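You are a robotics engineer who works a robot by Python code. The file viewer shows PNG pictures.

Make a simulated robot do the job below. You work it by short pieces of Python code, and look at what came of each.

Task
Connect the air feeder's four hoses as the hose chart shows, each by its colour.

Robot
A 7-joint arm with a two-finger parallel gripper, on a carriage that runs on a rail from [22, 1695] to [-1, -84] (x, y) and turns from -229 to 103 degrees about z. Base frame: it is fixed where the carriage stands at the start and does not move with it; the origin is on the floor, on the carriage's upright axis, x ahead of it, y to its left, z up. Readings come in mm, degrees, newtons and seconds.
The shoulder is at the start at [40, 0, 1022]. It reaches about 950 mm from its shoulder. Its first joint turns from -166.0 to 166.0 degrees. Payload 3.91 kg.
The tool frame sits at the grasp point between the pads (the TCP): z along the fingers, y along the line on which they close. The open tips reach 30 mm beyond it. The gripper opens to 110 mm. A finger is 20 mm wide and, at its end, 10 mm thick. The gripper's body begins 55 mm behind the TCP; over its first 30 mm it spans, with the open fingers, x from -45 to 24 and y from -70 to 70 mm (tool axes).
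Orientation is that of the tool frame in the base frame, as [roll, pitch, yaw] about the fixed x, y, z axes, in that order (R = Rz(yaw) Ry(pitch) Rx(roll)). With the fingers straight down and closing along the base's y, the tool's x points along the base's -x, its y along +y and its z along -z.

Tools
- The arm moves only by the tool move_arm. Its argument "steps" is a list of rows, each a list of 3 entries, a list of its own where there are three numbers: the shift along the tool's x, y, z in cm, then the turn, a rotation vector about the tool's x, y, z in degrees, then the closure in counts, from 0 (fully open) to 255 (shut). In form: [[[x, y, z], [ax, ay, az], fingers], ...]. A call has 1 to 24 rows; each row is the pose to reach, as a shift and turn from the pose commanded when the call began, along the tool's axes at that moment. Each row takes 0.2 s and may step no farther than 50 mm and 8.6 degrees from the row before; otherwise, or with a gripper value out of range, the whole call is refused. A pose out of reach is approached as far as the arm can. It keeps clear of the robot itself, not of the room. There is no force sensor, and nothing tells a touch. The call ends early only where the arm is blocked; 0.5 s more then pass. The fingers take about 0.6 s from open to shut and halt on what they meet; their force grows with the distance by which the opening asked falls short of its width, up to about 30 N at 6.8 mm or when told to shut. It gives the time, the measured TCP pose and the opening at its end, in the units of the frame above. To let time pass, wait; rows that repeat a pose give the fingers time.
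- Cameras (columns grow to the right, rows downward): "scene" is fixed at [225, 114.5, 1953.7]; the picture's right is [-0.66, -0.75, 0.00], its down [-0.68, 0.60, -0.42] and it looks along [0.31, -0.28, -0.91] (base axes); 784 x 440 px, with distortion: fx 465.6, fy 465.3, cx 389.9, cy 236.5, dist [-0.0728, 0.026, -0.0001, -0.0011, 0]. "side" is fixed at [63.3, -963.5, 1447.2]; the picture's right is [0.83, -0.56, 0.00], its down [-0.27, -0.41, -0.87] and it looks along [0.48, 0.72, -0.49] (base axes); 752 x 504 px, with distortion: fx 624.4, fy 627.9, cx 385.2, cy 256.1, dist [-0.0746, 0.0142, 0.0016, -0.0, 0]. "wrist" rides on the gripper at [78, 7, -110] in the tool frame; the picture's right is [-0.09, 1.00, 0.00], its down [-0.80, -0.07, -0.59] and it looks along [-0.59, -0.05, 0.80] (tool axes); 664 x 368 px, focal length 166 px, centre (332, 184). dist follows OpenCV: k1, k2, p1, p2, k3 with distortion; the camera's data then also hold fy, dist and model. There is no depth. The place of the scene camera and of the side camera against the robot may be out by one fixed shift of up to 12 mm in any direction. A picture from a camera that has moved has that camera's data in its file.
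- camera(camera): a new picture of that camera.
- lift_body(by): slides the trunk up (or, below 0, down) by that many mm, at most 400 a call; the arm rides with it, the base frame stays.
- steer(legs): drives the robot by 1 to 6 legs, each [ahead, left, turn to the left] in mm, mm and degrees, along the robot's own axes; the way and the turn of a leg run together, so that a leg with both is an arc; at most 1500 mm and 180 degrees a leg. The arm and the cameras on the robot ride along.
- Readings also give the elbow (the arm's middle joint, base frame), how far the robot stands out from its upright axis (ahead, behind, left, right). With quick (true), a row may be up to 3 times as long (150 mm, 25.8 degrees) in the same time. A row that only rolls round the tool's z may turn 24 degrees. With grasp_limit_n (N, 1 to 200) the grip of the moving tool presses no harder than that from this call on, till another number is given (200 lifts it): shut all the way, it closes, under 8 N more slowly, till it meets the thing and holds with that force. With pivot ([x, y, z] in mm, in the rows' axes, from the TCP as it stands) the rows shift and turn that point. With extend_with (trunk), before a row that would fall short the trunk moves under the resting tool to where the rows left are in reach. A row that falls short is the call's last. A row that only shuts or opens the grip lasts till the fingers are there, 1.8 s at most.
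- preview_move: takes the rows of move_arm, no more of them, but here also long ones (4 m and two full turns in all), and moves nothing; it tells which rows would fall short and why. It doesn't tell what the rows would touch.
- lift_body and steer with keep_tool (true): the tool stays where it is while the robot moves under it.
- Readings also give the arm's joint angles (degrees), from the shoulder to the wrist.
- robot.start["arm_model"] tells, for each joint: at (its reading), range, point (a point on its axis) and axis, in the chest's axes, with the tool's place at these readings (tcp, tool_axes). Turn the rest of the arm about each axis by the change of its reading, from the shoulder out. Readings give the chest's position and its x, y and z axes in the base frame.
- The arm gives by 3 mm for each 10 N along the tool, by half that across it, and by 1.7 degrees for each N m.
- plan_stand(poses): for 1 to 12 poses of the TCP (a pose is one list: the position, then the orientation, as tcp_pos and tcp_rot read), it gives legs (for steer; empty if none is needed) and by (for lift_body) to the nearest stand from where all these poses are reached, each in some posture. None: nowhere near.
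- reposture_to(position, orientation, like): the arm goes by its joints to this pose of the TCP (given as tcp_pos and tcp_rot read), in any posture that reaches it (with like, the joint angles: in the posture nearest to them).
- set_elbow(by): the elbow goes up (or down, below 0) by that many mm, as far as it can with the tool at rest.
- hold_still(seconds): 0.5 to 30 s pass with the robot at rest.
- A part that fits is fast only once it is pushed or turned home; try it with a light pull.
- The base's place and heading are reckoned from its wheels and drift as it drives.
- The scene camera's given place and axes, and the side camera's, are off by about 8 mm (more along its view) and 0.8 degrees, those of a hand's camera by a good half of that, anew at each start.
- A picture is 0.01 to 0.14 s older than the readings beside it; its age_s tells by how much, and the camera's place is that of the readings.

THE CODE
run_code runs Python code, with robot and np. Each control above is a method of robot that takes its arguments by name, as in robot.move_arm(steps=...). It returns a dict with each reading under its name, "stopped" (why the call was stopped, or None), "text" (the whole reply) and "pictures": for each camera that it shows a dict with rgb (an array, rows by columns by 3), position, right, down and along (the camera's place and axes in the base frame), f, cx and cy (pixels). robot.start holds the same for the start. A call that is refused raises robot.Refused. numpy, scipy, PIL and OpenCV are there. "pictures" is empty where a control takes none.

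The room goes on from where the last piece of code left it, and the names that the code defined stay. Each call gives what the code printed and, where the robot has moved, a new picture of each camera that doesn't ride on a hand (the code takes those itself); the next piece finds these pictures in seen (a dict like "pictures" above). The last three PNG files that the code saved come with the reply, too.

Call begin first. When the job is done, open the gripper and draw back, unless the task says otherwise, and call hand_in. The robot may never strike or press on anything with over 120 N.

Request:
begin()

```text
The code runs in /workdir/runs/start0.
t: 0.0
tcp_pos: [210.3, -390.1, 1206.8]
tcp_rot: [180.0, 0.0, 180.0]
opening: 109.9
joint angles: [40.6, 4.4, -27.7, 90.0, 2.0, 86.1, -68.4]
elbow: [73.3, -53.6, 1398.0]
trunk travel left (down, up): [-467.0, 123.0]
robot x, y, heading: [0.8, 0.0, -0.2]
stands out: [261.0, 209.0, 1907.0, 460.0]
chest position: [-0.1, 0.3, 1022.3]
chest axes: [[1.0, 0.0, 0.0], [0.0, 1.0, 0.0], [0.0, 0.0, 1.0]]
at 0 s; pictures: scene, side
```

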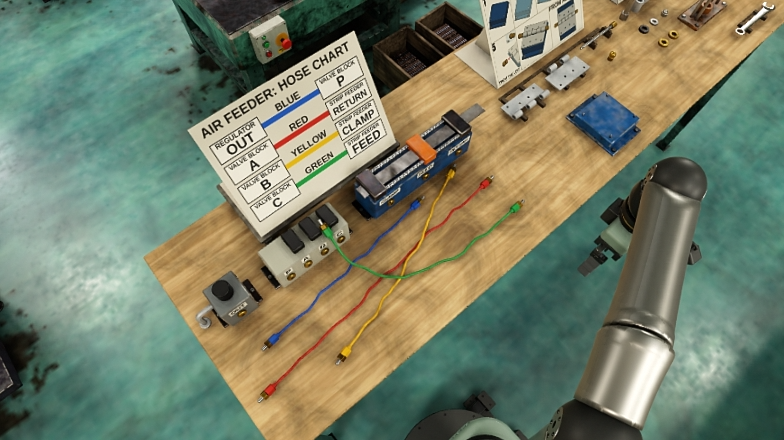

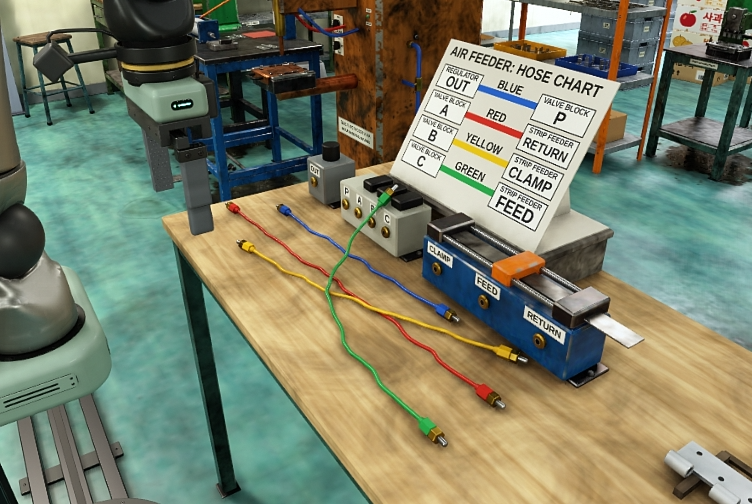

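```python
import numpy as np, cv2
from PIL import Image
s=robot.start
for k,v in s.items():
    if k!='pictures': print(k, v)
for k,p in s['pictures'].items():
    print(k,{a:(b if a!='rgb' else b.shape) for a,b in p.items()})
def save(img,name,box=None,sc=1):
    if box is not None:
        img=img[box[1]:box[3],box[0]:box[2]]
    if sc!=1: img=cv2.resize(img,None,fx=sc,fy=sc,interpolation=cv2.INTER_CUBIC)
    Image.fromarray(img).save(name)
save(s['pictures']['scene']['rgb'],'a.png',(170,100,550,430),3.5)
save(s['pictures']['side']['rgb'],'b.png',(200,120,660,460),3)
r=robot.camera(camera='wrist')
print(r['text'])
p=r['pictures']['wrist']
print({a:(b if a!='rgb' else b.shape) for a,b in p.items()})
save(p['rgb'],'c.png',None,2)
```

```text
stopped None
text t: 0.0
tcp_pos: [210.3, -390.1, 1206.8]
tcp_rot: [180.0, 0.0, 180.0]
opening: 109.9
joint angles: [40.6, 4.4, -27.7, 90.0, 2.0, 86.1, -68.4]
elbow: [73.3, -53.6, 1398.0]
trunk travel left (down, up): [-467.0, 123.0]
robot x, y, heading: [0.8, 0.0, -0.2]
stands out: [261.0, 209.0, 1907.0, 460.0]
chest position: [-0.1, 0.3, 1022.3]
chest axes: [[1.0, 0.0, 0.0], [0.0, 1.0, 0.0], [0.0, 0.0, 1.0]]
t 0.0
tcp_pos [210.3, -390.1, 1206.8]
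tcp_rot [180.0, 0.0, 180.0]
opening 109.9
joint angles [40.6, 4.4, -27.7, 90.0, 2.0, 86.1, -68.4]
elbow [73.3, -53.6, 1398.0]
trunk travel left (down, up) [-467.0, 123.0]
robot x, y, heading [0.8, 0.0, -0.2]
stands out [261.0, 209.0, 1907.0, 460.0]
chest position [-0.1, 0.3, 1022.3]
chest axes [[1.0, 0.0, 0.0], [0.0, 1.0, 0.0], [0.0, 0.0, 1.0]]
arm_model {'at': [40.56, 4.4, -27.73, 90.0, 2.05, 86.1, -68.36], 'range': [[-164.0, 164.0], [-84.0, 118.0], [-147.0, 147.0], [2.0, 147.0], [-164.0, 164.0], [-115.0, 115.0], [-172.0, 172.0]], 'point': [[40.0, 0.0, -160.0], [40.0, 0.0, 0.0], [46.6, -5.7, 113.7], [76.0, -54.0, 376.3], [120.6, -162.7, 406.2], [210.7, -389.7, 389.6], [210.7, -389.7, 319.6]], 'axis': [[0.0, 0.0, -1.0], [0.6502, 0.7598, 0.0], [0.0582, -0.0498, 0.9971], [0.928, 0.3709, -0.0357], [0.368, -0.9273, -0.0678], [0.9295, 0.3689, 0.0], [0.0, -0.0001, -1.0]], 'slides': [False, False, False, False, False, False, False], 'tcp': [210.7, -389.7, 184.6], 'tool_axes': [[-1.0, 0.0, 0.0], [0.0, 1.0, -0.0001], [0.0, -0.0001, -1.0]]}
scene {'position': array([ 225. ,  114.5, 1953.7]), 'right': array([-0.6635, -0.7482,  0.    ]), 'down': array([-0.6801,  0.6031, -0.4168]), 'along': array([ 0.3118, -0.2765, -0.909 ]), 'f': 465.6, 'cx': 389.9, 'cy': 236.5, 'fy': 465.3, 'dist': array([-0.0728,  0.026 , -0.0001, -0.0011,  0.    ]), 'model': 'radial', 'age_s': 0.047, 'rgb': (440, 784, 3)}
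wrist {'position': array([ 132. , -382.1, 1317.4]), 'right': array([0.0887, 0.996 , 0.0014]), 'down': array([ 0.8009, -0.0721,  0.5945]), 'along': array([ 0.5922, -0.0516, -0.8041]), 'f': 166.2, 'cx': 332.0, 'cy': 184.0, 'age_s': 0.051, 'rgb': (368, 664, 3)}
side {'position': array([  63.3, -963.5, 1447.2]), 'right': array([ 0.831 , -0.5562,  0.    ]), 'down': array([-0.273 , -0.4078, -0.8713]), 'along': array([ 0.4846,  0.7241, -0.4907]), 'f': 624.4, 'cx': 385.2, 'cy': 256.1, 'fy': 627.9, 'dist': array([-0.0746,  0.0142,  0.0016, -0.    ,  0.    ]), 'model': 'radial', 'age_s': 0.049, 'rgb': (504, 752, 3)}
taken
{'position': array([ 132. , -382.1, 1317.4]), 'right': array([0.0887, 0.996 , 0.0014]), 'down': array([ 0.8009, -0.0721,  0.5945]), 'along': array([ 0.5922, -0.0516, -0.8041]), 'f': 166.2, 'cx': 332.0, 'cy': 184.0, 'age_s': 0.051, 'rgb': (368, 664, 3)}
at 0 s; pictures: a.png, b.png, c.png
```

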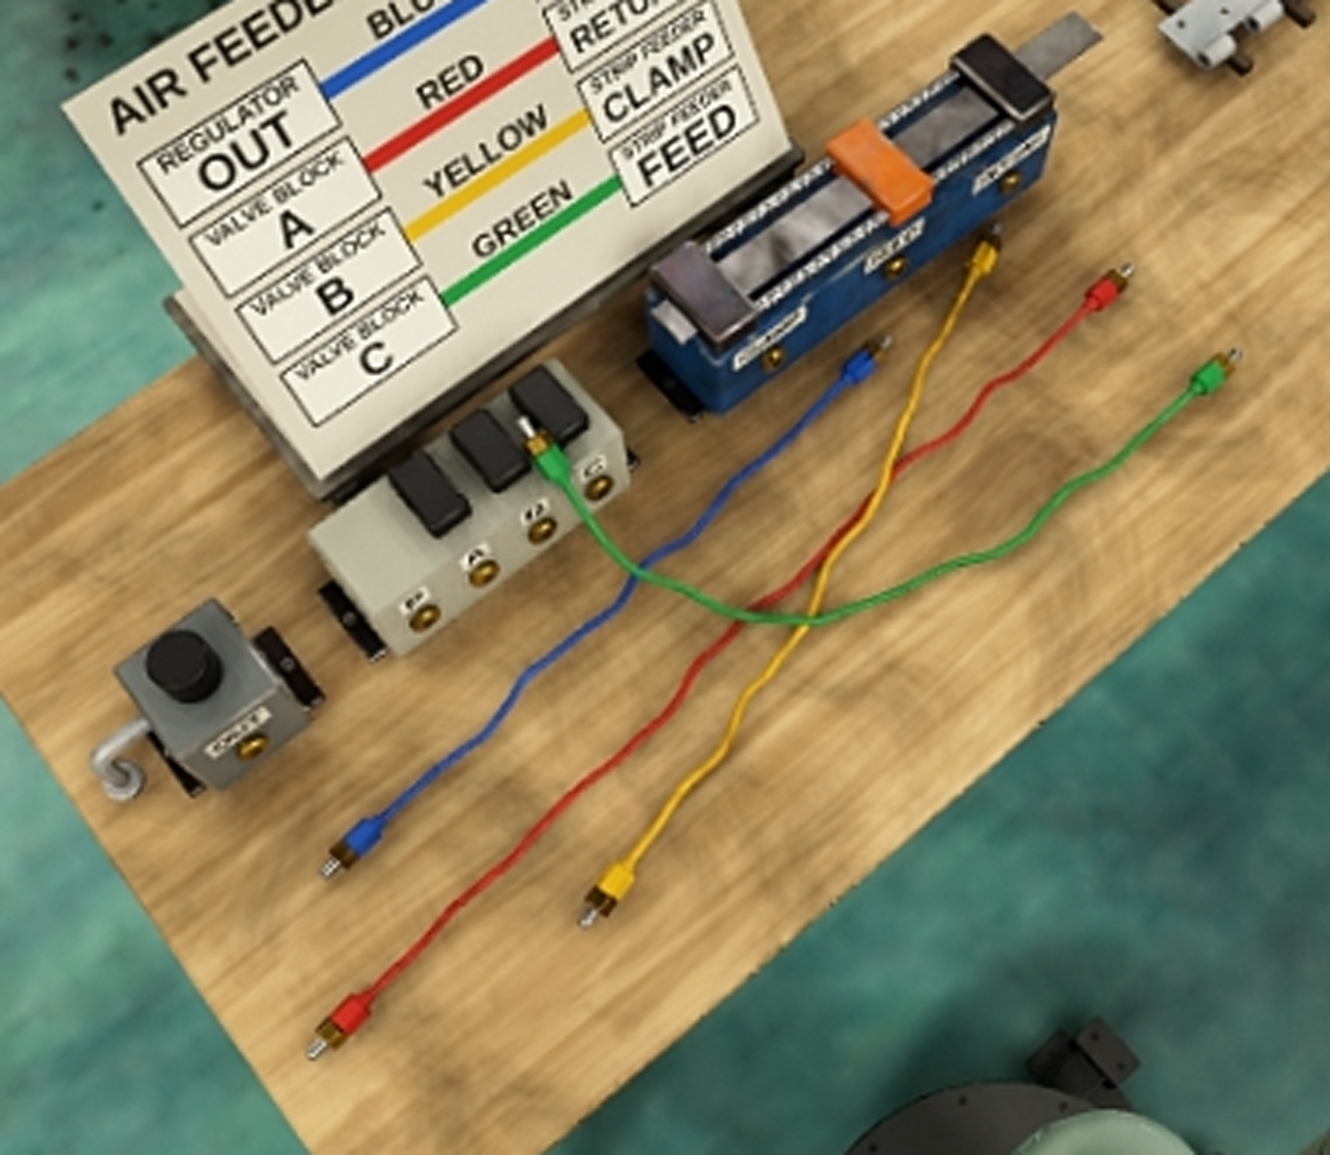

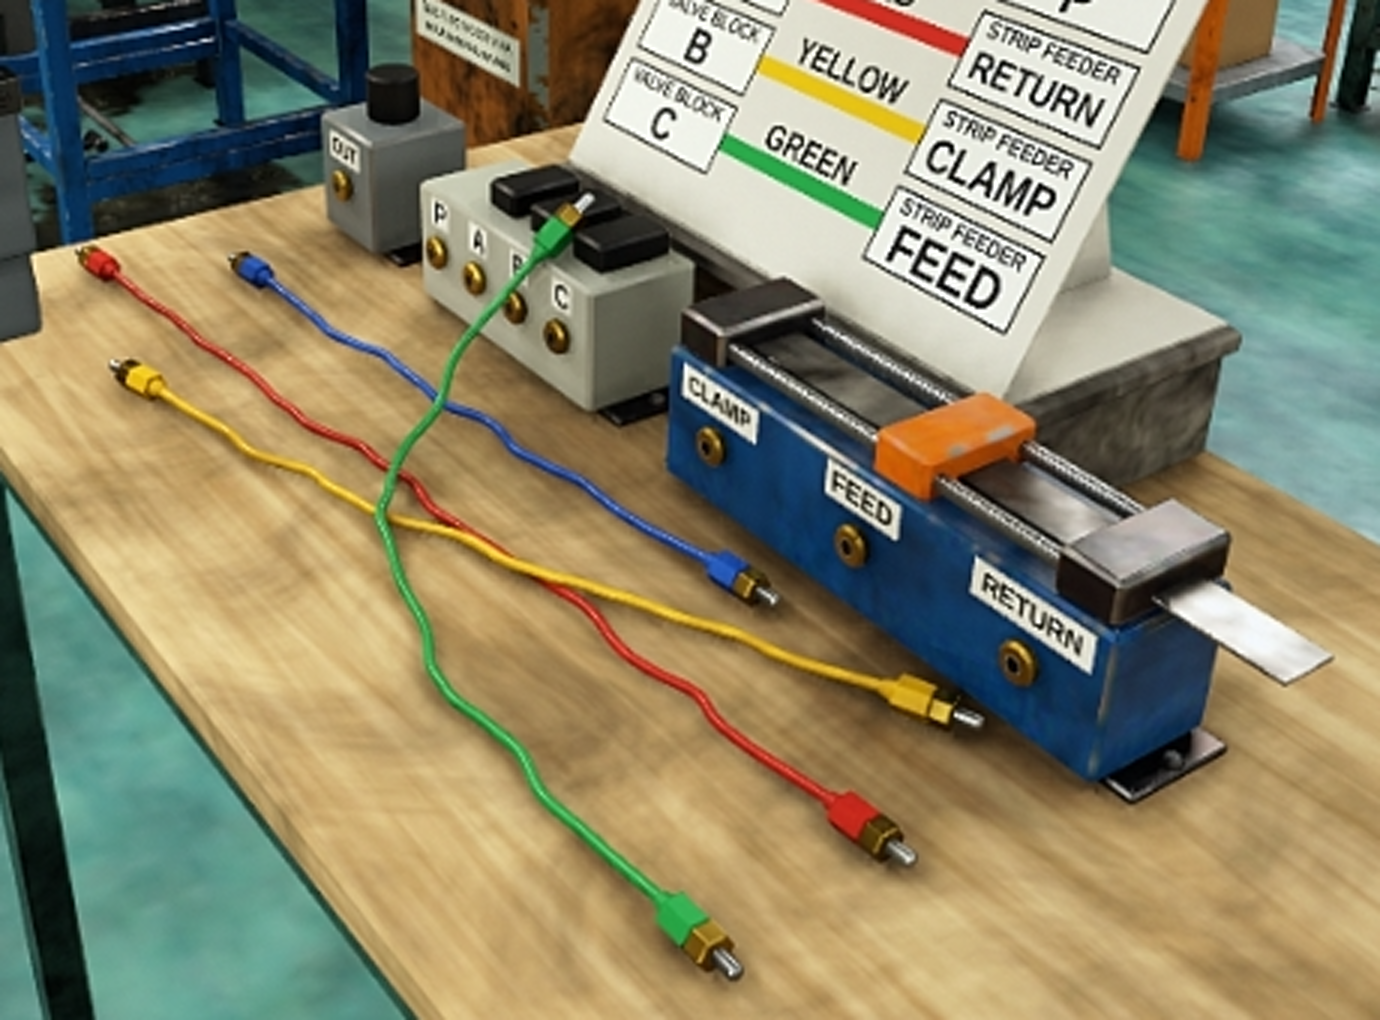

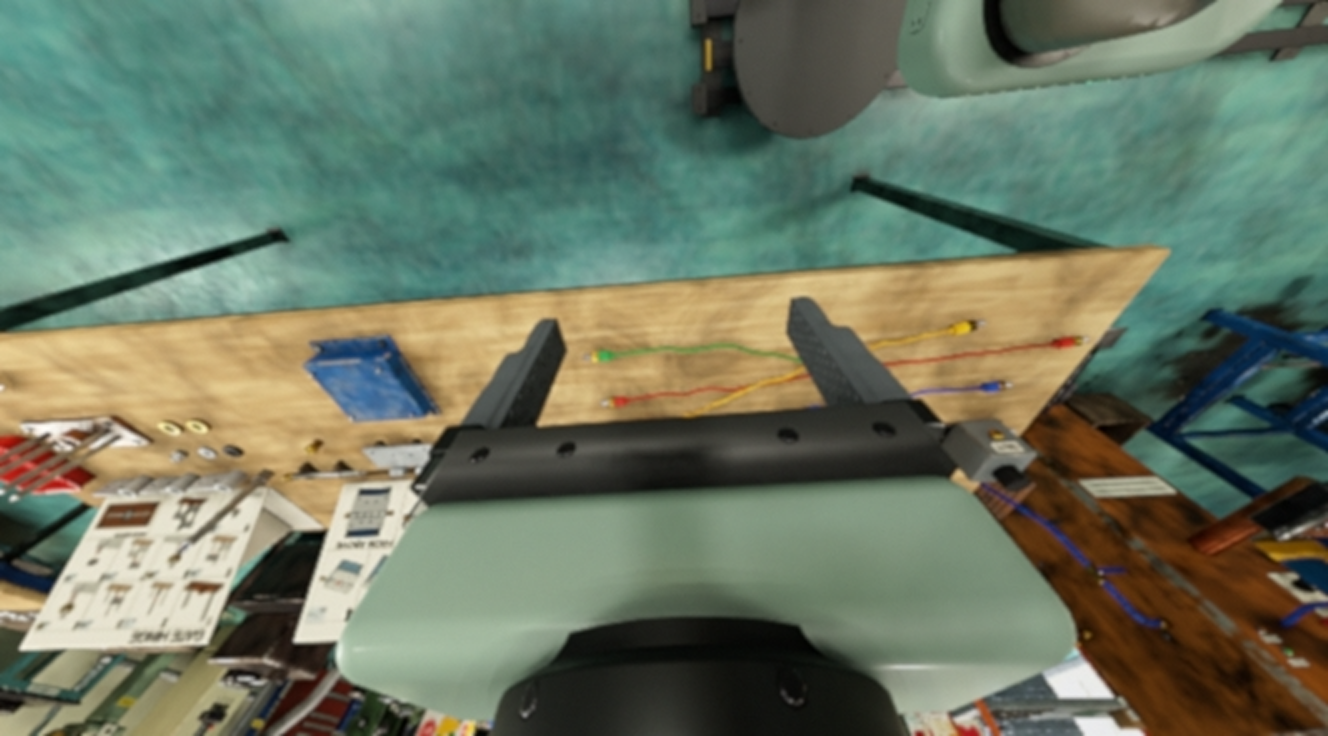

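```python
from scipy.spatial.transform import Rotation as Rot
from scipy.optimize import least_squares
def camR(p): return np.array([p['right'],p['down'],p['along']],float)
def K(p): return np.array([[p['f'],0,p['cx']],[0,p.get('fy',p['f']),p['cy']],[0,0,1.]])
def D(p): return np.array(p.get('dist',np.zeros(5)),float)
def ray(p,uv):
    n=cv2.undistortPoints(np.array([[uv]],float),K(p),D(p))[0,0]
    d=np.linalg.inv(camR(p))@np.array([n[0],n[1],1]); return np.array(p['position'],float),d/np.linalg.norm(d)
def proj(p,X):
    X=np.atleast_2d(np.array(X,float)); c=(X-p['position'])@camR(p).T
    uv,_=cv2.projectPoints(c,np.zeros(3),np.zeros(3),K(p),D(p)); return uv[:,0].squeeze()
def tri(obs):
    A=np.zeros((3,3));b=np.zeros(3);rs=[]
    for p,uv in obs:
        o,d=ray(p,uv);M=np.eye(3)-np.outer(d,d);A+=M;b+=M@o;rs.append((o,d))
    X=np.linalg.solve(A,b)
    return X,[round(float(np.linalg.norm(np.cross(X-o,d))),1) for o,d in rs]
def onz(p,uv,z):
    o,d=ray(p,uv);return o+d*(z-o[2])/d[2]
S0=s['pictures']['scene'];D0=s['pictures']['side']
fa=lambda u,v:(170+(u+.5)/3.5-.5,100+(v+.5)/3.5-.5)
fb=lambda u,v:(200+(u+.5)/3-.5,120+(v+.5)/3-.5)
pts={'OUT':((252,746),(341,185)),'P':((425,617),(435,253)),'A':((483,573),(472,279)),'B':((541,529),(513,307)),'C':((598,486),(555,336)),
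'CLAMP':((773,358),(709,447)),'FEED':((895,267),(850,546)),'RETURN':((1010,181),(1016,664)),
'blueR_tip':((888,341),(776,600)),'blueR_sl':((857,369),(727,570)),'yelR_sl':((985,260),(910,696)),'redR_tip':((1130,268),(914,860)),'redR_sl':((1102,295),(852,816)),
'grnR_tip':((1238,352),(739,973)),'grnR_sl':((1209,377),(683,917)),'grnL_tip':((524,420),(590,197)),'grnL_sl':((551,464),(552,236)),
'blueL_sl':((365,836),(256,270)),'redL_sl':((350,1014),(101,263)),'yelL_sl':((616,882),(143,379)),'yelL_tip':((584,922),(112,363))}
np.set_printoptions(precision=1,suppress=True,linewidth=160)
for k,(a,b) in pts.items():
    print(k,*tri([(S0,fa(*a)),(D0,fb(*b))]))
```

```text
OUT [651.1 184.  919.2] [9.7, 9.7]
P [648.8  45.2 918. ] [9.3, 9.3]
A [648.3  -3.6 917.9] [9.2, 9.2]
B [648.2 -53.4 917.7] [8.8, 8.8]
C [ 647.2 -103.1  918.4] [8.7, 8.7]
CLAMP [ 643.8 -262.1  917.4] [7.8, 7.8]
FEED [ 642.1 -381.4  917.3] [7.2, 7.2]
RETURN [ 640.2 -500.4  917.4] [7.0, 7.0]
blueR_tip [ 616.8 -353.5  875.9] [5.2, 5.2]
blueR_sl [ 612.9 -318.4  877.3] [6.5, 6.5]
yelR_sl [ 617.1 -456.8  879.8] [6.1, 6.1]
redR_tip [ 540.5 -539.9  875.7] [4.3, 4.3]
redR_sl [ 536.7 -504.2  877.3] [5.2, 5.2]
grnR_tip [ 435.2 -548.2  875.1] [3.8, 3.8]
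grnR_sl [ 433.9 -512.9  878.6] [4.6, 4.6]
grnL_tip [686.7 -80.9 993.8] [7.4, 7.4]
grnL_sl [659.4 -78.8 973.1] [7.0, 7.0]
blueL_sl [568.3 164.2 879.2] [8.7, 8.7]
redL_sl [481.3 238.9 878.5] [9.5, 9.5]
yelL_sl [436.1  57.8 877.9] [7.9, 7.9]
yelL_tip [428.9  89.9 877.7] [8.8, 8.8]
at 0 s; pictures: none, as the robot has not moved
```

```python
import time, pickle
def pose(pos,rpy):
    T=np.eye(4);T[:3,:3]=Rot.from_euler('xyz',rpy,degrees=True).as_matrix();T[:3,3]=pos;return T
def Rtool(yaw,tilt,roll=0):
    # yaw: heading of "forward" (tool -x, horizontal); tilt: fingers point forward-down; roll about forward axis
    R0=np.diag([-1.,1,-1])
    return Rot.from_euler('z',yaw,degrees=True).as_matrix()@Rot.from_euler('x',roll,degrees=True).as_matrix()@Rot.from_euler('y',-tilt,degrees=True).as_matrix()@R0
def P(pos,yaw=0,tilt=0,roll=0):
    T=np.eye(4);T[:3,:3]=Rtool(yaw,tilt,roll);T[:3,3]=pos;return T
class St: pass
st=St(); st.T=pose([210.5,-389.7,1206.9],s['tcp_rot']); st.g=0; st.last=s; st.log=[]
def meas(r=None):
    r=r or st.last; return pose(r['tcp_pos'],r['tcp_rot'])
def interp(T0,T1,step,astep):
    dp=T1[:3,3]-T0[:3,3]; rv=Rot.from_matrix(T0[:3,:3].T@T1[:3,:3]).as_rotvec()
    n=max(1,int(np.ceil(max(np.linalg.norm(dp)/step,np.degrees(np.linalg.norm(rv))/astep)-1e-9)))
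    out=[]
    for i in range(1,n+1):
        T=np.eye(4);T[:3,3]=T0[:3,3]+dp*i/n;T[:3,:3]=T0[:3,:3]@Rot.from_rotvec(rv*i/n).as_matrix();out.append(T)
    return out
def rows(Ts,g,T0=None):
    T0=st.T if T0 is None else T0
    o=[]
    for T in Ts:
        d=np.linalg.inv(T0)@T
        o.append([[float(x) for x in d[:3,3]/10],[float(x) for x in Rot.from_matrix(d[:3,:3]).as_rotvec(degrees=True)],int(g)])
    return o
def err(r=None):
    M=meas(r); return M[:3,3]-st.T[:3,3], Rot.from_matrix(M[:3,:3]@st.T[:3,:3].T).as_rotvec(degrees=True)
def run(Ts,g=None,verbose=True,**kw):
    if g is not None: st.g=g
    for i in range(0,len(Ts),24):
        ch=Ts[i:i+24]
        r=robot.move_arm(steps=rows(ch,st.g),**kw); st.last=r; st.T=ch[-1].copy()
        e=err(); st.log.append((st.T.copy(),meas(),r['joint angles']))
        if r['stopped'] or np.linalg.norm(e[0])>12:
            print('STOPPED/SHORT',r['text'],e); raise RuntimeError('stopped')
    if verbose: print('t',r['t'],'pos',r['tcp_pos'],'err',e[0],e[1],'open',r['opening'],'q',r['joint angles'])
    return r
def go(*Tl,step=35,astep=6,g=None,verbose=True,**kw):
    Ts=[];T0=st.T
    for T in Tl: Ts+=interp(T0,T,step,astep);T0=T
    return run(Ts,g,verbose,**kw)
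def preview(*Tl):
    Ts=[];T0=st.T
    for T in Tl: Ts+=interp(T0,T,120,25);T0=T
    return robot.preview_move(steps=rows(Ts,st.g))['text']
shots=[]
def shot(cam='wrist',tag=''):
    r=robot.camera(camera=cam);p=r['pictures'][cam];p['Tc']=st.T.copy();p['Tm']=meas();p['tag']=tag;p['cam']=cam;p['open']=st.last['opening'];shots.append(p);p['id']=len(shots)-1;return p
print(preview(P([470,-380,1050],0,20)))
r=go(P([470,-380,1050],0,20))
print(r['text'], r['pictures'].keys())
p=shot();save(p['rgb'],'a.png',None,2)
print(robot.camera(camera='wrist').keys())
```

```text
every row is in reach
t 2.3 pos [471.1, -379.7, 1050.1] err [1.1 0.3 0.1] [-0.   0.5  0.1] open 109.9 q [33.8, 23.3, -16.5, 91.9, 25.9, 54.9, -61.4]
t: 2.3
tcp_pos: [471.1, -379.7, 1050.1]
tcp_rot: [-180.0, 19.5, -179.9]
opening: 109.9
joint angles: [33.8, 23.3, -16.5, 91.9, 25.9, 54.9, -61.4]
elbow: [186.7, -112.0, 1359.7]
joints allow a turn about the tool's z of: [260.0, -120.0]
trunk travel left (down, up): [-467.0, 123.0]
robot x, y, heading: [0.8, 0.0, -0.2]
stands out: [494.0, 209.0, 1907.0, 449.0]
chest position: [-0.2, 0.3, 1022.3]
chest axes: [[1.0, 0.0, 0.0001], [0.0, 1.0, 0.0], [-0.0001, 0.0, 1.0]] dict_keys([])
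dict_keys(['stopped', 'text', 'taken', 'pictures'])
at 2 s; pictures: scene, side, a.png
```

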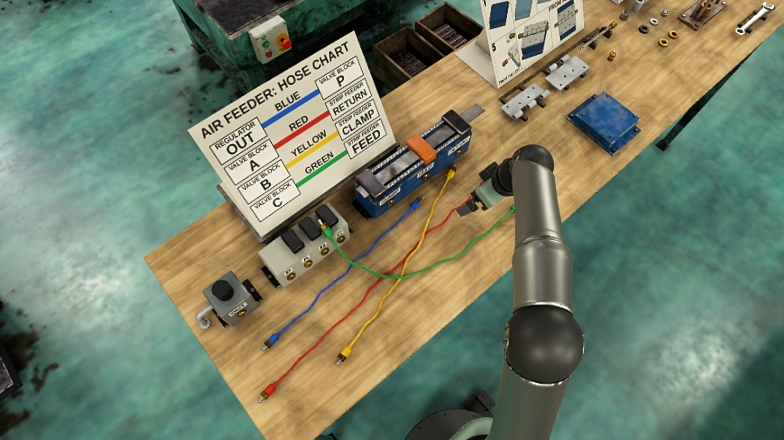

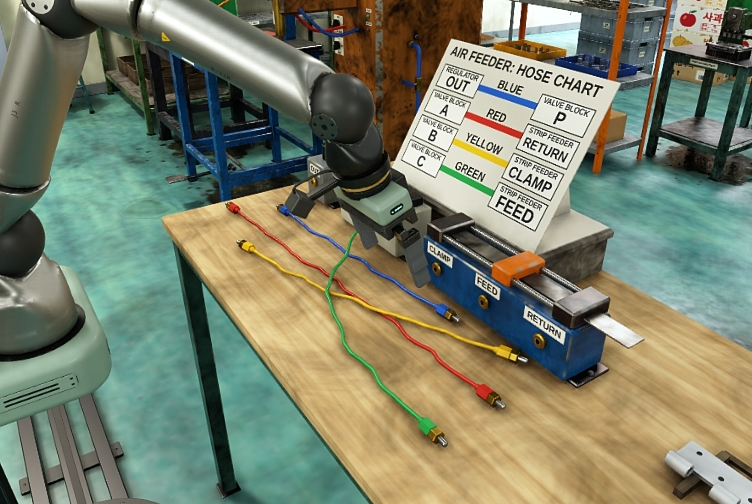

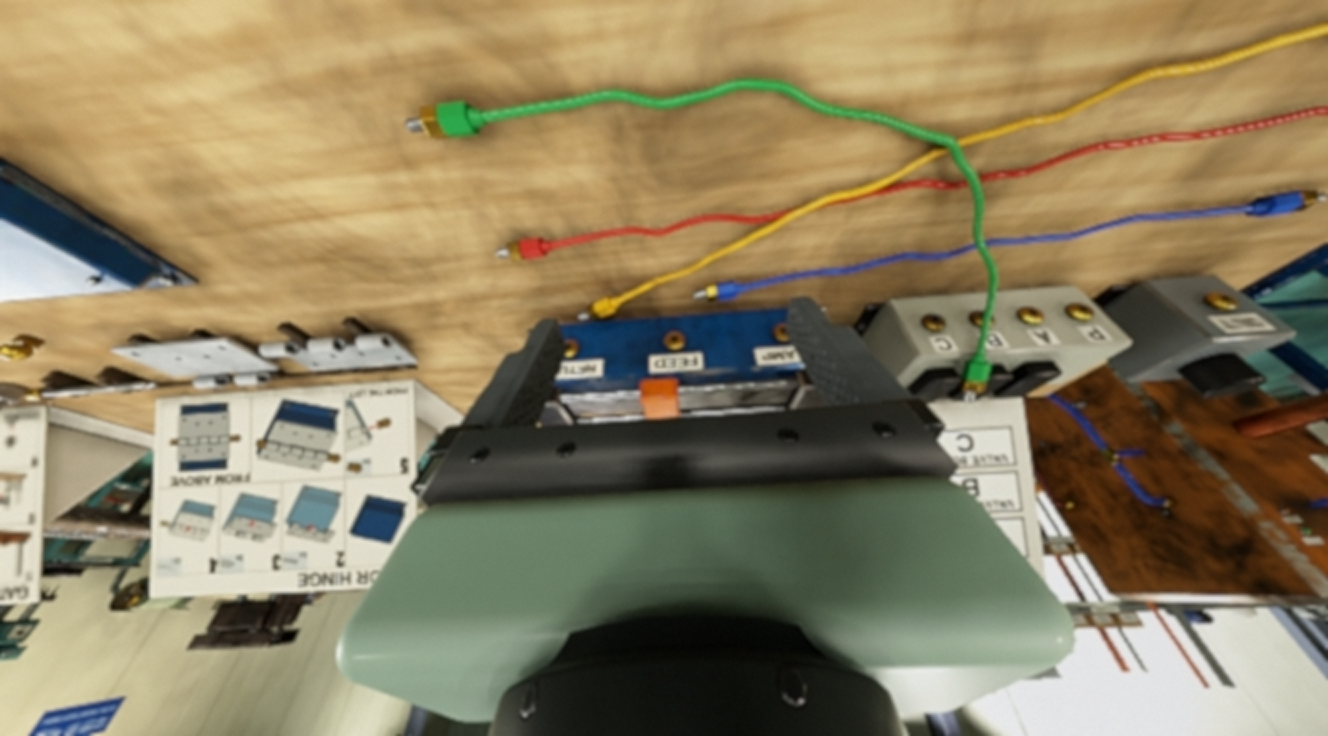

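```python
plan=[P([570,-500,985],0,35),P([560,-440,1000],-20,25),P([575,-381,980],0,35),P([540,-330,990],25,40),P([575,-262,980],0,30),P([520,-200,1040],0,25,15),
P([545,-110,1000],0,40),P([540,-40,1010],-25,35),P([570,10,990],0,30),P([575,60,985],15,35),P([540,120,1010],0,30,-15),P([580,184,975],0,30)]
print(preview(*plan))
for T in plan:
    go(T); shot(tag='survey')
def sheet(ps,name,sc=1,box=None,cols=2):
    ims=[]
    for p in ps:
        im=p['rgb'] if box is None else p['rgb'][box[1]:box[3],box[0]:box[2]]
        im=cv2.resize(im,None,fx=sc,fy=sc,interpolation=cv2.INTER_CUBIC) if sc!=1 else im.copy()
        im=np.ascontiguousarray(im); cv2.putText(im,str(p.get('id','')),(5,20),0,0.7,(255,0,255),2); ims.append(im)
    while len(ims)%cols: ims.append(np.zeros_like(ims[0]))
    Image.fromarray(np.vstack([np.hstack(ims[i:i+cols]) for i in range(0,len(ims),cols)])).save(name)
sheet(shots[1:13],'a.png',1,(0,0,664,240),2)
for p in shots:
    Tc=p['Tm'];Rc=Tc[:3,:3]
    print(p['id'],Rc.T@(p['position']-Tc[:3,3]),np.round(Rc.T@p['along']*1000),np.round(Rc.T@p['right']*1000), '|',p['Tc'][:3,:3].T@(p['position']-p['Tc'][:3,3]),np.round(p['Tc'][:3,:3].T@p['along']*1000))
```

```text
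every row is in reach
t 3.8 pos [567.8, -500.0, 984.1] err [-2.2  0.  -0.9] [ 0.2  0.3 -0.2] open 109.9 q [46.5, 46.3, -7.5, 66.8, 42.3, 51.1, -73.1]
t 5.0 pos [560.6, -441.1, 999.3] err [ 0.6 -1.1 -0.7] [ 0.1 -0.1 -0.2] open 109.9 q [30.1, 38.6, -20.8, 77.7, 32.5, 46.2, -42.9]
t 6.2 pos [577.6, -380.8, 978.7] err [ 2.6  0.2 -1.3] [-0.   0.1  0.1] open 109.9 q [38.3, 34.5, -5.6, 89.0, 44.9, 38.0, -73.9]
t 7.7 pos [537.3, -327.5, 989.6] err [-2.7  2.5 -0.4] [-0.  -0.1  0.2] open 109.9 q [49.0, 31.0, 4.9, 95.2, 48.3, 49.9, -101.3]
t 9.2 pos [576.1, -261.7, 980.7] err [1.1 0.3 0.7] [-0.1 -0.2  0. ] open 109.9 q [25.6, 25.9, -7.0, 102.0, 37.0, 30.9, -59.9]
t 10.4 pos [519.5, -200.1, 1039.2] err [-0.5 -0.1 -0.8] [-0.1 -0.2 -0.2] open 109.9 q [26.0, 15.7, -7.3, 106.4, 37.0, 49.4, -51.8]
t 11.7 pos [543.7, -109.7, 998.4] err [-1.3  0.3 -1.6] [-0.2  0.1 -0.1] open 109.9 q [21.8, 11.1, 6.1, 124.7, 58.2, 10.6, -70.7]
t 13.3 pos [540.7, -40.4, 1009.6] err [ 0.7 -0.4 -0.4] [-0.   0.1  0. ] open 109.9 q [-53.6, 17.2, -59.4, 122.2, 3.2, 16.5, 21.7]
t 14.8 pos [571.1, 10.1, 989.1] err [ 1.1  0.1 -0.9] [ 0.2  0.1 -0.1] open 109.9 q [-21.6, 16.4, -23.4, 116.7, 19.0, 19.1, -15.5]
t 15.9 pos [573.1, 61.2, 982.7] err [-1.9  1.2 -2.3] [0.1 0.1 0.1] open 109.9 q [-6.2, 15.7, -2.2, 118.9, 32.2, 12.9, -40.3]
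t 17.1 pos [540.3, 121.3, 1008.6] err [ 0.3  1.3 -1.4] [-0. -0. -0.] open 109.9 q [-65.6, 20.5, -50.6, 115.4, -15.2, 27.4, 28.5]
t 18.2 pos [579.1, 184.0, 972.7] err [-0.9  0.  -2.3] [-0.1  0.2 -0. ] open 109.9 q [-47.9, 24.8, -30.9, 109.1, 3.7, 21.3, 19.4]
0 [  78.6    8.3 -110.5] [-593.  -54.  803.] [-91. 996.   0.] | [  76.6    8.4 -110.9] [-586.  -53.  808.]
1 [  77.6    7.1 -109.3] [-594.  -51.  803.] [-86. 996.  -0.] | [  79.3    7.4 -110.2] [-589.  -53.  806.]
2 [  76.1    7.5 -109.8] [-592.  -51.  804.] [-87. 996.  -0.] | [  75.8    6.8 -108.6] [-594.  -53.  803.]
3 [  78.1    5.7 -110.8] [-592.  -55.  804.] [-90. 996.   1.] | [  76.6    5.7 -108.4] [-591.  -53.  805.]
4 [  76.     4.9 -108.1] [-591.  -53.  805.] [-89. 996.   0.] | [  77.6    7.8 -108.6] [-593.  -49.  804.]
5 [  77.4    7.2 -109. ] [-592.  -53.  804.] [-87. 996.   2.] | [  76.4    7.5 -108.8] [-595.  -53.  802.]
6 [  77.6    7.2 -110.6] [-592.  -51.  805.] [-88. 996.  -2.] | [  78.8    7.4 -109.7] [-595.  -54.  802.]
7 [  78.2    8.6 -109.7] [-590.  -53.  806.] [-90. 996.   0.] | [  80.     9.3 -109.4] [-589.  -56.  806.]
8 [  77.2    6.1 -109. ] [-591.  -50.  805.] [-88. 996.  -2.] | [  76.6    6.  -108.3] [-590.  -50.  806.]
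9 [  78.6    7.5 -109.7] [-593.  -53.  803.] [-88. 996.   1.] | [  77.9    7.6 -108.5] [-591.  -54.  805.]
10 [  76.2    6.3 -110.2] [-595.  -51.  802.] [-86. 996.  -0.] | [  78.5    7.7 -109.3] [-593.  -50.  804.]
11 [  78.4    6.5 -111. ] [-592.  -54.  804.] [-89. 996.   2.] | [  78.7    8.1 -110. ] [-593.  -54.  804.]
12 [  78.9    6.8 -112.5] [-592.  -52.  804.] [-88. 996.   0.] | [  80.5    7.  -111.2] [-590.  -54.  806.]
at 18 s; pictures: scene, side, a.png
```

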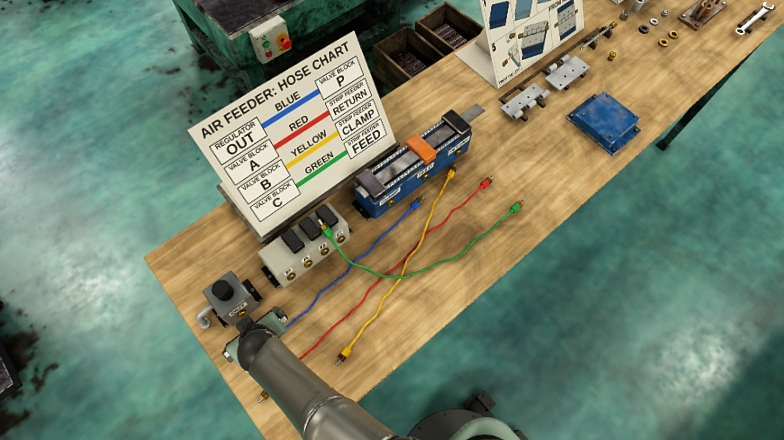

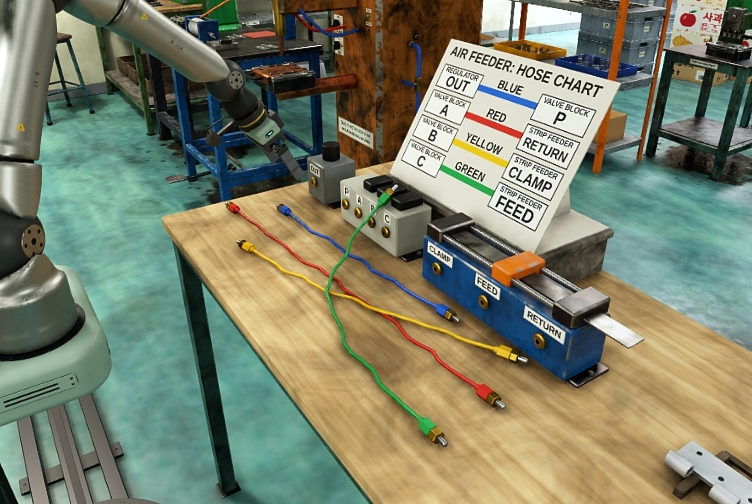

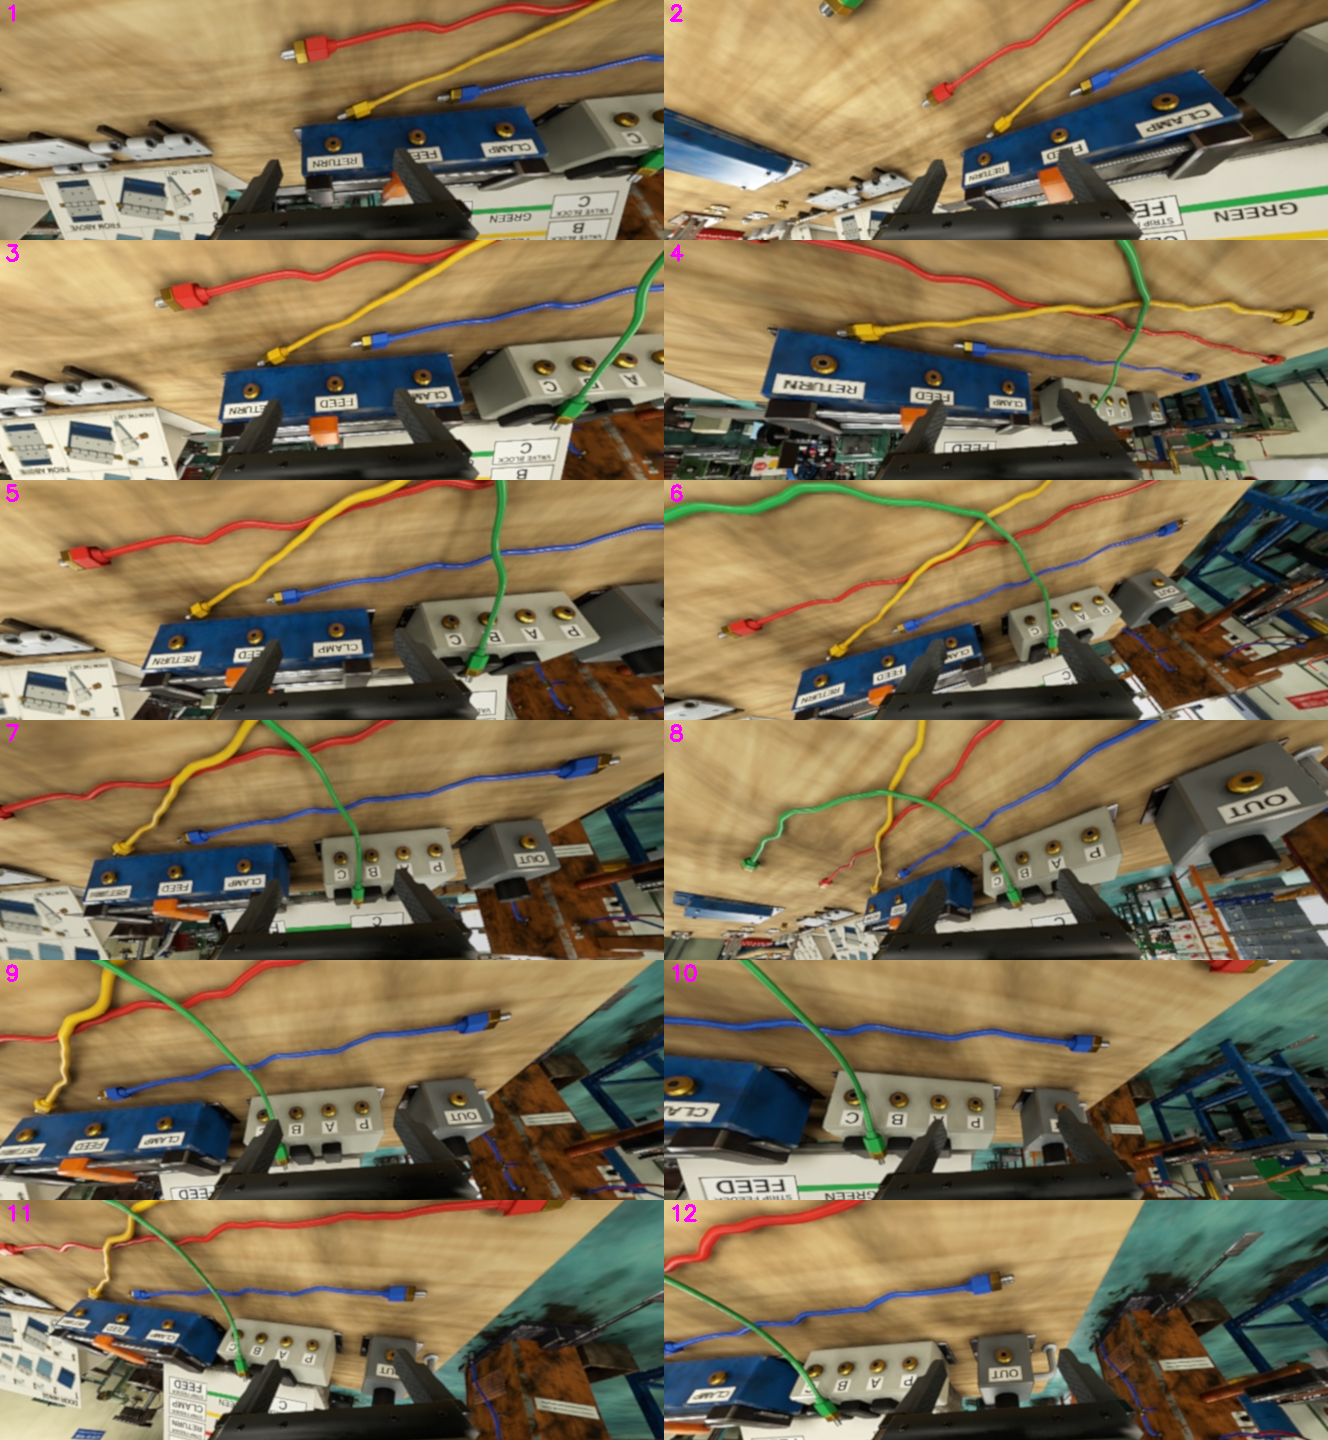

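```python
rough={'RETURN':{1:(342,143),2:(320,159),3:(250,151),4:(160,124),5:(176,162),6:(157,201),7:(107,157)},
'FEED':{1:(416,136),2:(394,135),3:(334,144),4:(268,137),5:(254,156),6:(224,181),7:(175,151)},
'CLAMP':{1:(505,129),2:(500,101),3:(422,136),4:(343,147),5:(336,150),7:(243,145),9:(166,162)},
'C':{1:(626,120),3:(544,127),5:(449,141),6:(365,141),7:(341,138),8:(331,147),12:(151,171)},
'B':{3:(584,123),7:(372,135),8:(358,139),9:(296,153),10:(236,139),11:(262,142),12:(182,168)},
'A':{3:(627,119),5:(525,136),7:(404,133),8:(391,127),9:(328,150),10:(274,142),11:(287,144),12:(213,165)},
'P':{5:(563,133),6:(435,120),7:(435,130),8:(428,114),9:(361,147),10:(312,145),11:(313,146),12:(244,162)},
'OUT':{6:(495,103),7:(528,121),8:(580,62),9:(458,139),11:(389,155),12:(338,154)}}
ports={}
for k,o in rough.items():
    X,e=tri([(shots[i],uv) for i,uv in o.items()]);ports[k]=X;print(k,X,e)
def rect(p,O,U,V,w,h,res):
    # picture of plane through O, U to the right, V down; w,h in mm; res px/mm
    a=(np.arange(int(w*res))+.5)/res-w/2;b=(np.arange(int(h*res))+.5)/res-h/2
    A,B=np.meshgrid(a,b);X=np.array(O,float)+A[...,None]*np.array(U,float)+B[...,None]*np.array(V,float)
    c=(X.reshape(-1,3)-p['position'])@camR(p).T
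    x=c[:,0]/c[:,2];y=c[:,1]/c[:,2];d=D(p);r2=x*x+y*y;f=1+d[0]*r2+d[1]*r2*r2
    xd=x*f+2*d[2]*x*y+d[3]*(r2+2*x*x);yd=y*f+d[2]*(r2+2*y*y)+2*d[3]*x*y
    u=xd*p['f']+p['cx'];v=yd*p.get('fy',p['f'])+p['cy'];u[c[:,2]<=1]=-100
    return cv2.remap(p['rgb'],u.reshape(A.shape).astype('f4'),v.reshape(A.shape).astype('f4'),cv2.INTER_CUBIC)
def portsheet(name,cams,ports):
    rowsI=[]
    for k,X in ports.items():
        row=[]
        for p in cams:
            im=rect(p,X,(0,-1,0),(0,0,-1),32,32,3.5).copy()
            n=im.shape[0];cv2.drawMarker(im,(n//2,n//2),(0,255,255),0,8,1);cv2.putText(im,k[:3]+str(p.get('id','')),(1,10),0,.35,(255,0,255));row.append(im)
        rowsI.append(np.hstack(row))
    Image.fromarray(np.vstack(rowsI)).save(name)
portsheet('a.png',shots[:13],ports)
```

```text
RETURN [ 645.7 -492.2  901.8] [5.5, 4.1, 4.9, 0.9, 1.2, 2.2, 2.5]
FEED [ 655.9 -379.8  894.5] [1.2, 1.4, 1.4, 1.8, 0.7, 0.9, 0.7]
CLAMP [ 655.7 -258.4  894.7] [0.6, 1.7, 0.3, 1.3, 0.9, 0.9, 0.8]
C [657.7 -98.9 896.6] [1.3, 1.0, 2.0, 0.9, 2.8, 3.0, 1.9]
B [658.6 -48.2 897.7] [3.4, 2.7, 3.6, 1.2, 1.2, 5.7, 0.5]
A [657.6   1.9 897.5] [3.1, 1.6, 1.7, 1.2, 0.7, 1.6, 3.7, 0.5]
P [656.9  51.5 897.8] [2.2, 2.0, 0.7, 1.2, 0.8, 2.6, 1.2, 1.5]
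OUT [654.3 186.4 898.7] [3.2, 2.1, 2.7, 2.4, 3.9, 3.6]
at 18 s; pictures: a.png
```

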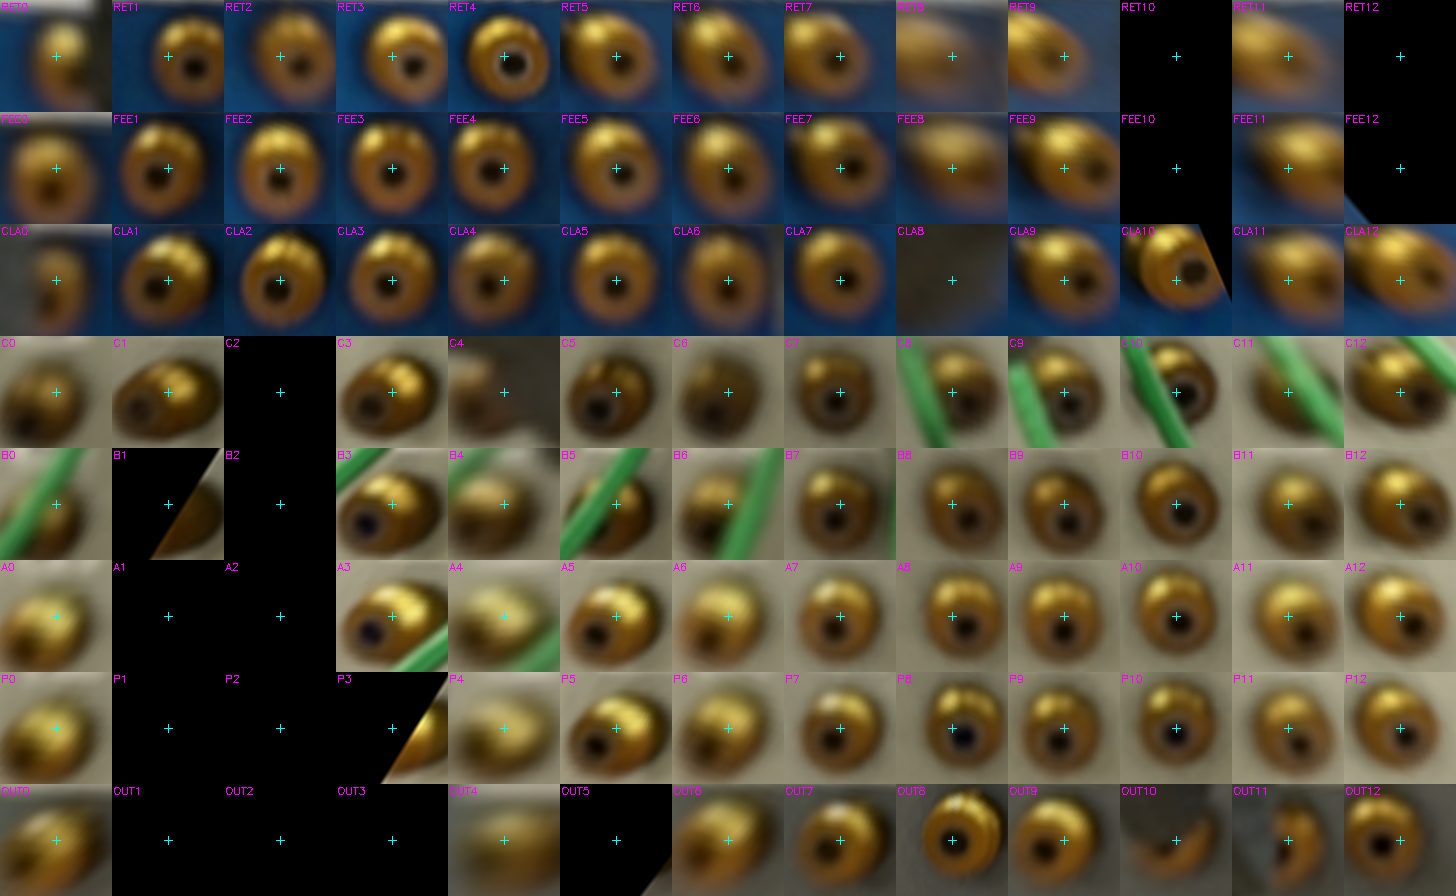

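```python
from scipy import ndimage as ndi
def hole(p,X,guess=(0,0),rad=5,res=5):
    W=40
    im=rect(p,X,(0,-1,0),(0,0,-1),W,W,res).astype(float)
    g=im[...,0]
    resp=ndi.gaussian_filter(g,1.5*res)-ndi.gaussian_filter(g,3.0*res)
    # use log to lessen highlight influence
    gl=np.log(g+8);resp=ndi.gaussian_filter(gl,1.6*res)
    n=im.shape[0];a=(np.arange(n)+.5)/res-W/2;A,B=np.meshgrid(a,a)
    m=np.hypot(A-guess[0],B-guess[1])<rad
    rr=np.where(m,resp,1e9);j,i=np.unravel_index(rr.argmin(),rr.shape)
    # centroid of dark blob
    g2=ndi.gaussian_filter(g,0.4*res);mm=np.hypot(A-a[i],B-a[j])
    lo=g2[mm<1.5].min();ring=np.percentile(g2[(mm>5)&(mm<7)],25)
    w=np.clip((lo+0.7*(ring-lo))-g2,0,None)*(mm<5)
    if w.sum()<=0: return None
    ca,cb=(w*A).sum()/w.sum(),(w*B).sum()/w.sum()
    return proj(p,np.array(X)+[0,-ca,-cb]),(ca,cb),ring-lo
good={'RETURN':{1:(8,3),2:(6,3),3:(6,3),4:(3,2),5:(2,2),6:(2,2),7:(0,1)},'FEED':{1:(-3,2),2:(0,3),3:(0,2),4:(-3,1),5:(2,1),6:(1,3),7:(4,0),9:(9,1)},
'CLAMP':{1:(-3,2),2:(-1,2),3:(-1,1),4:(-4,1),5:(-1,1),6:(0,3),7:(2,-1),9:(6,0),10:(5,-2)},'C':{3:(-6,4),5:(-5,5),7:(-1,2),9:(2,4),12:(7,2)},
'B':{3:(-7,6),7:(-1,4),8:(5,4),9:(1,5),10:(2,3),11:(7,6),12:(7,4)},'A':{3:(-6,5),5:(-5,5),7:(-1,4),8:(4,3),9:(0,4),10:(1,2),11:(5,5),12:(4,3)},
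'P':{5:(-5,5),7:(-2,3),8:(3,3),9:(-1,4),10:(0,2),11:(4,4),12:(2,2)},'OUT':{7:(-3,2),8:(0,0),9:(-5,3),12:(-5,2)}}
obs=[]
for k,o in good.items():
    for i,gs in o.items():
        uv,c,q=hole(shots[i],ports[k],gs,3);obs.append((i,k,uv))
for k in good:
    X,e=tri([(shots[i],uv) for i,kk,uv in obs if kk==k]);ports[k]=X;print(k,X,e)
S0['id']='S';D0['id']='D'
portsheet('a.png',shots[1:13],ports)
```

```text
RETURN [ 650.2 -499.6  896.1] [0.7, 1.2, 1.5, 2.1, 0.3, 1.1, 1.3]
FEED [ 651. -379.  896.] [1.1, 1.4, 1.1, 2.5, 0.2, 1.0, 1.2, 1.3]
CLAMP [ 651.9 -258.7  895.9] [1.5, 1.7, 0.9, 2.3, 0.6, 1.2, 0.9, 0.8, 3.0]
C [652.9 -98.4 895.8] [1.1, 1.1, 0.6, 0.4, 1.5]
B [653.1 -49.4 896.4] [1.2, 1.2, 2.0, 1.5, 1.7, 1.6, 0.9]
A [653.4   0.7 896.1] [1.2, 1.2, 0.9, 2.5, 1.6, 1.8, 1.4, 1.1]
P [653.4  50.6 896.4] [1.3, 0.6, 2.9, 1.6, 1.5, 1.4, 1.3]
OUT [656.4 191.2 895.2] [0.9, 3.0, 2.0, 0.7]
at 18 s; pictures: a.png
```

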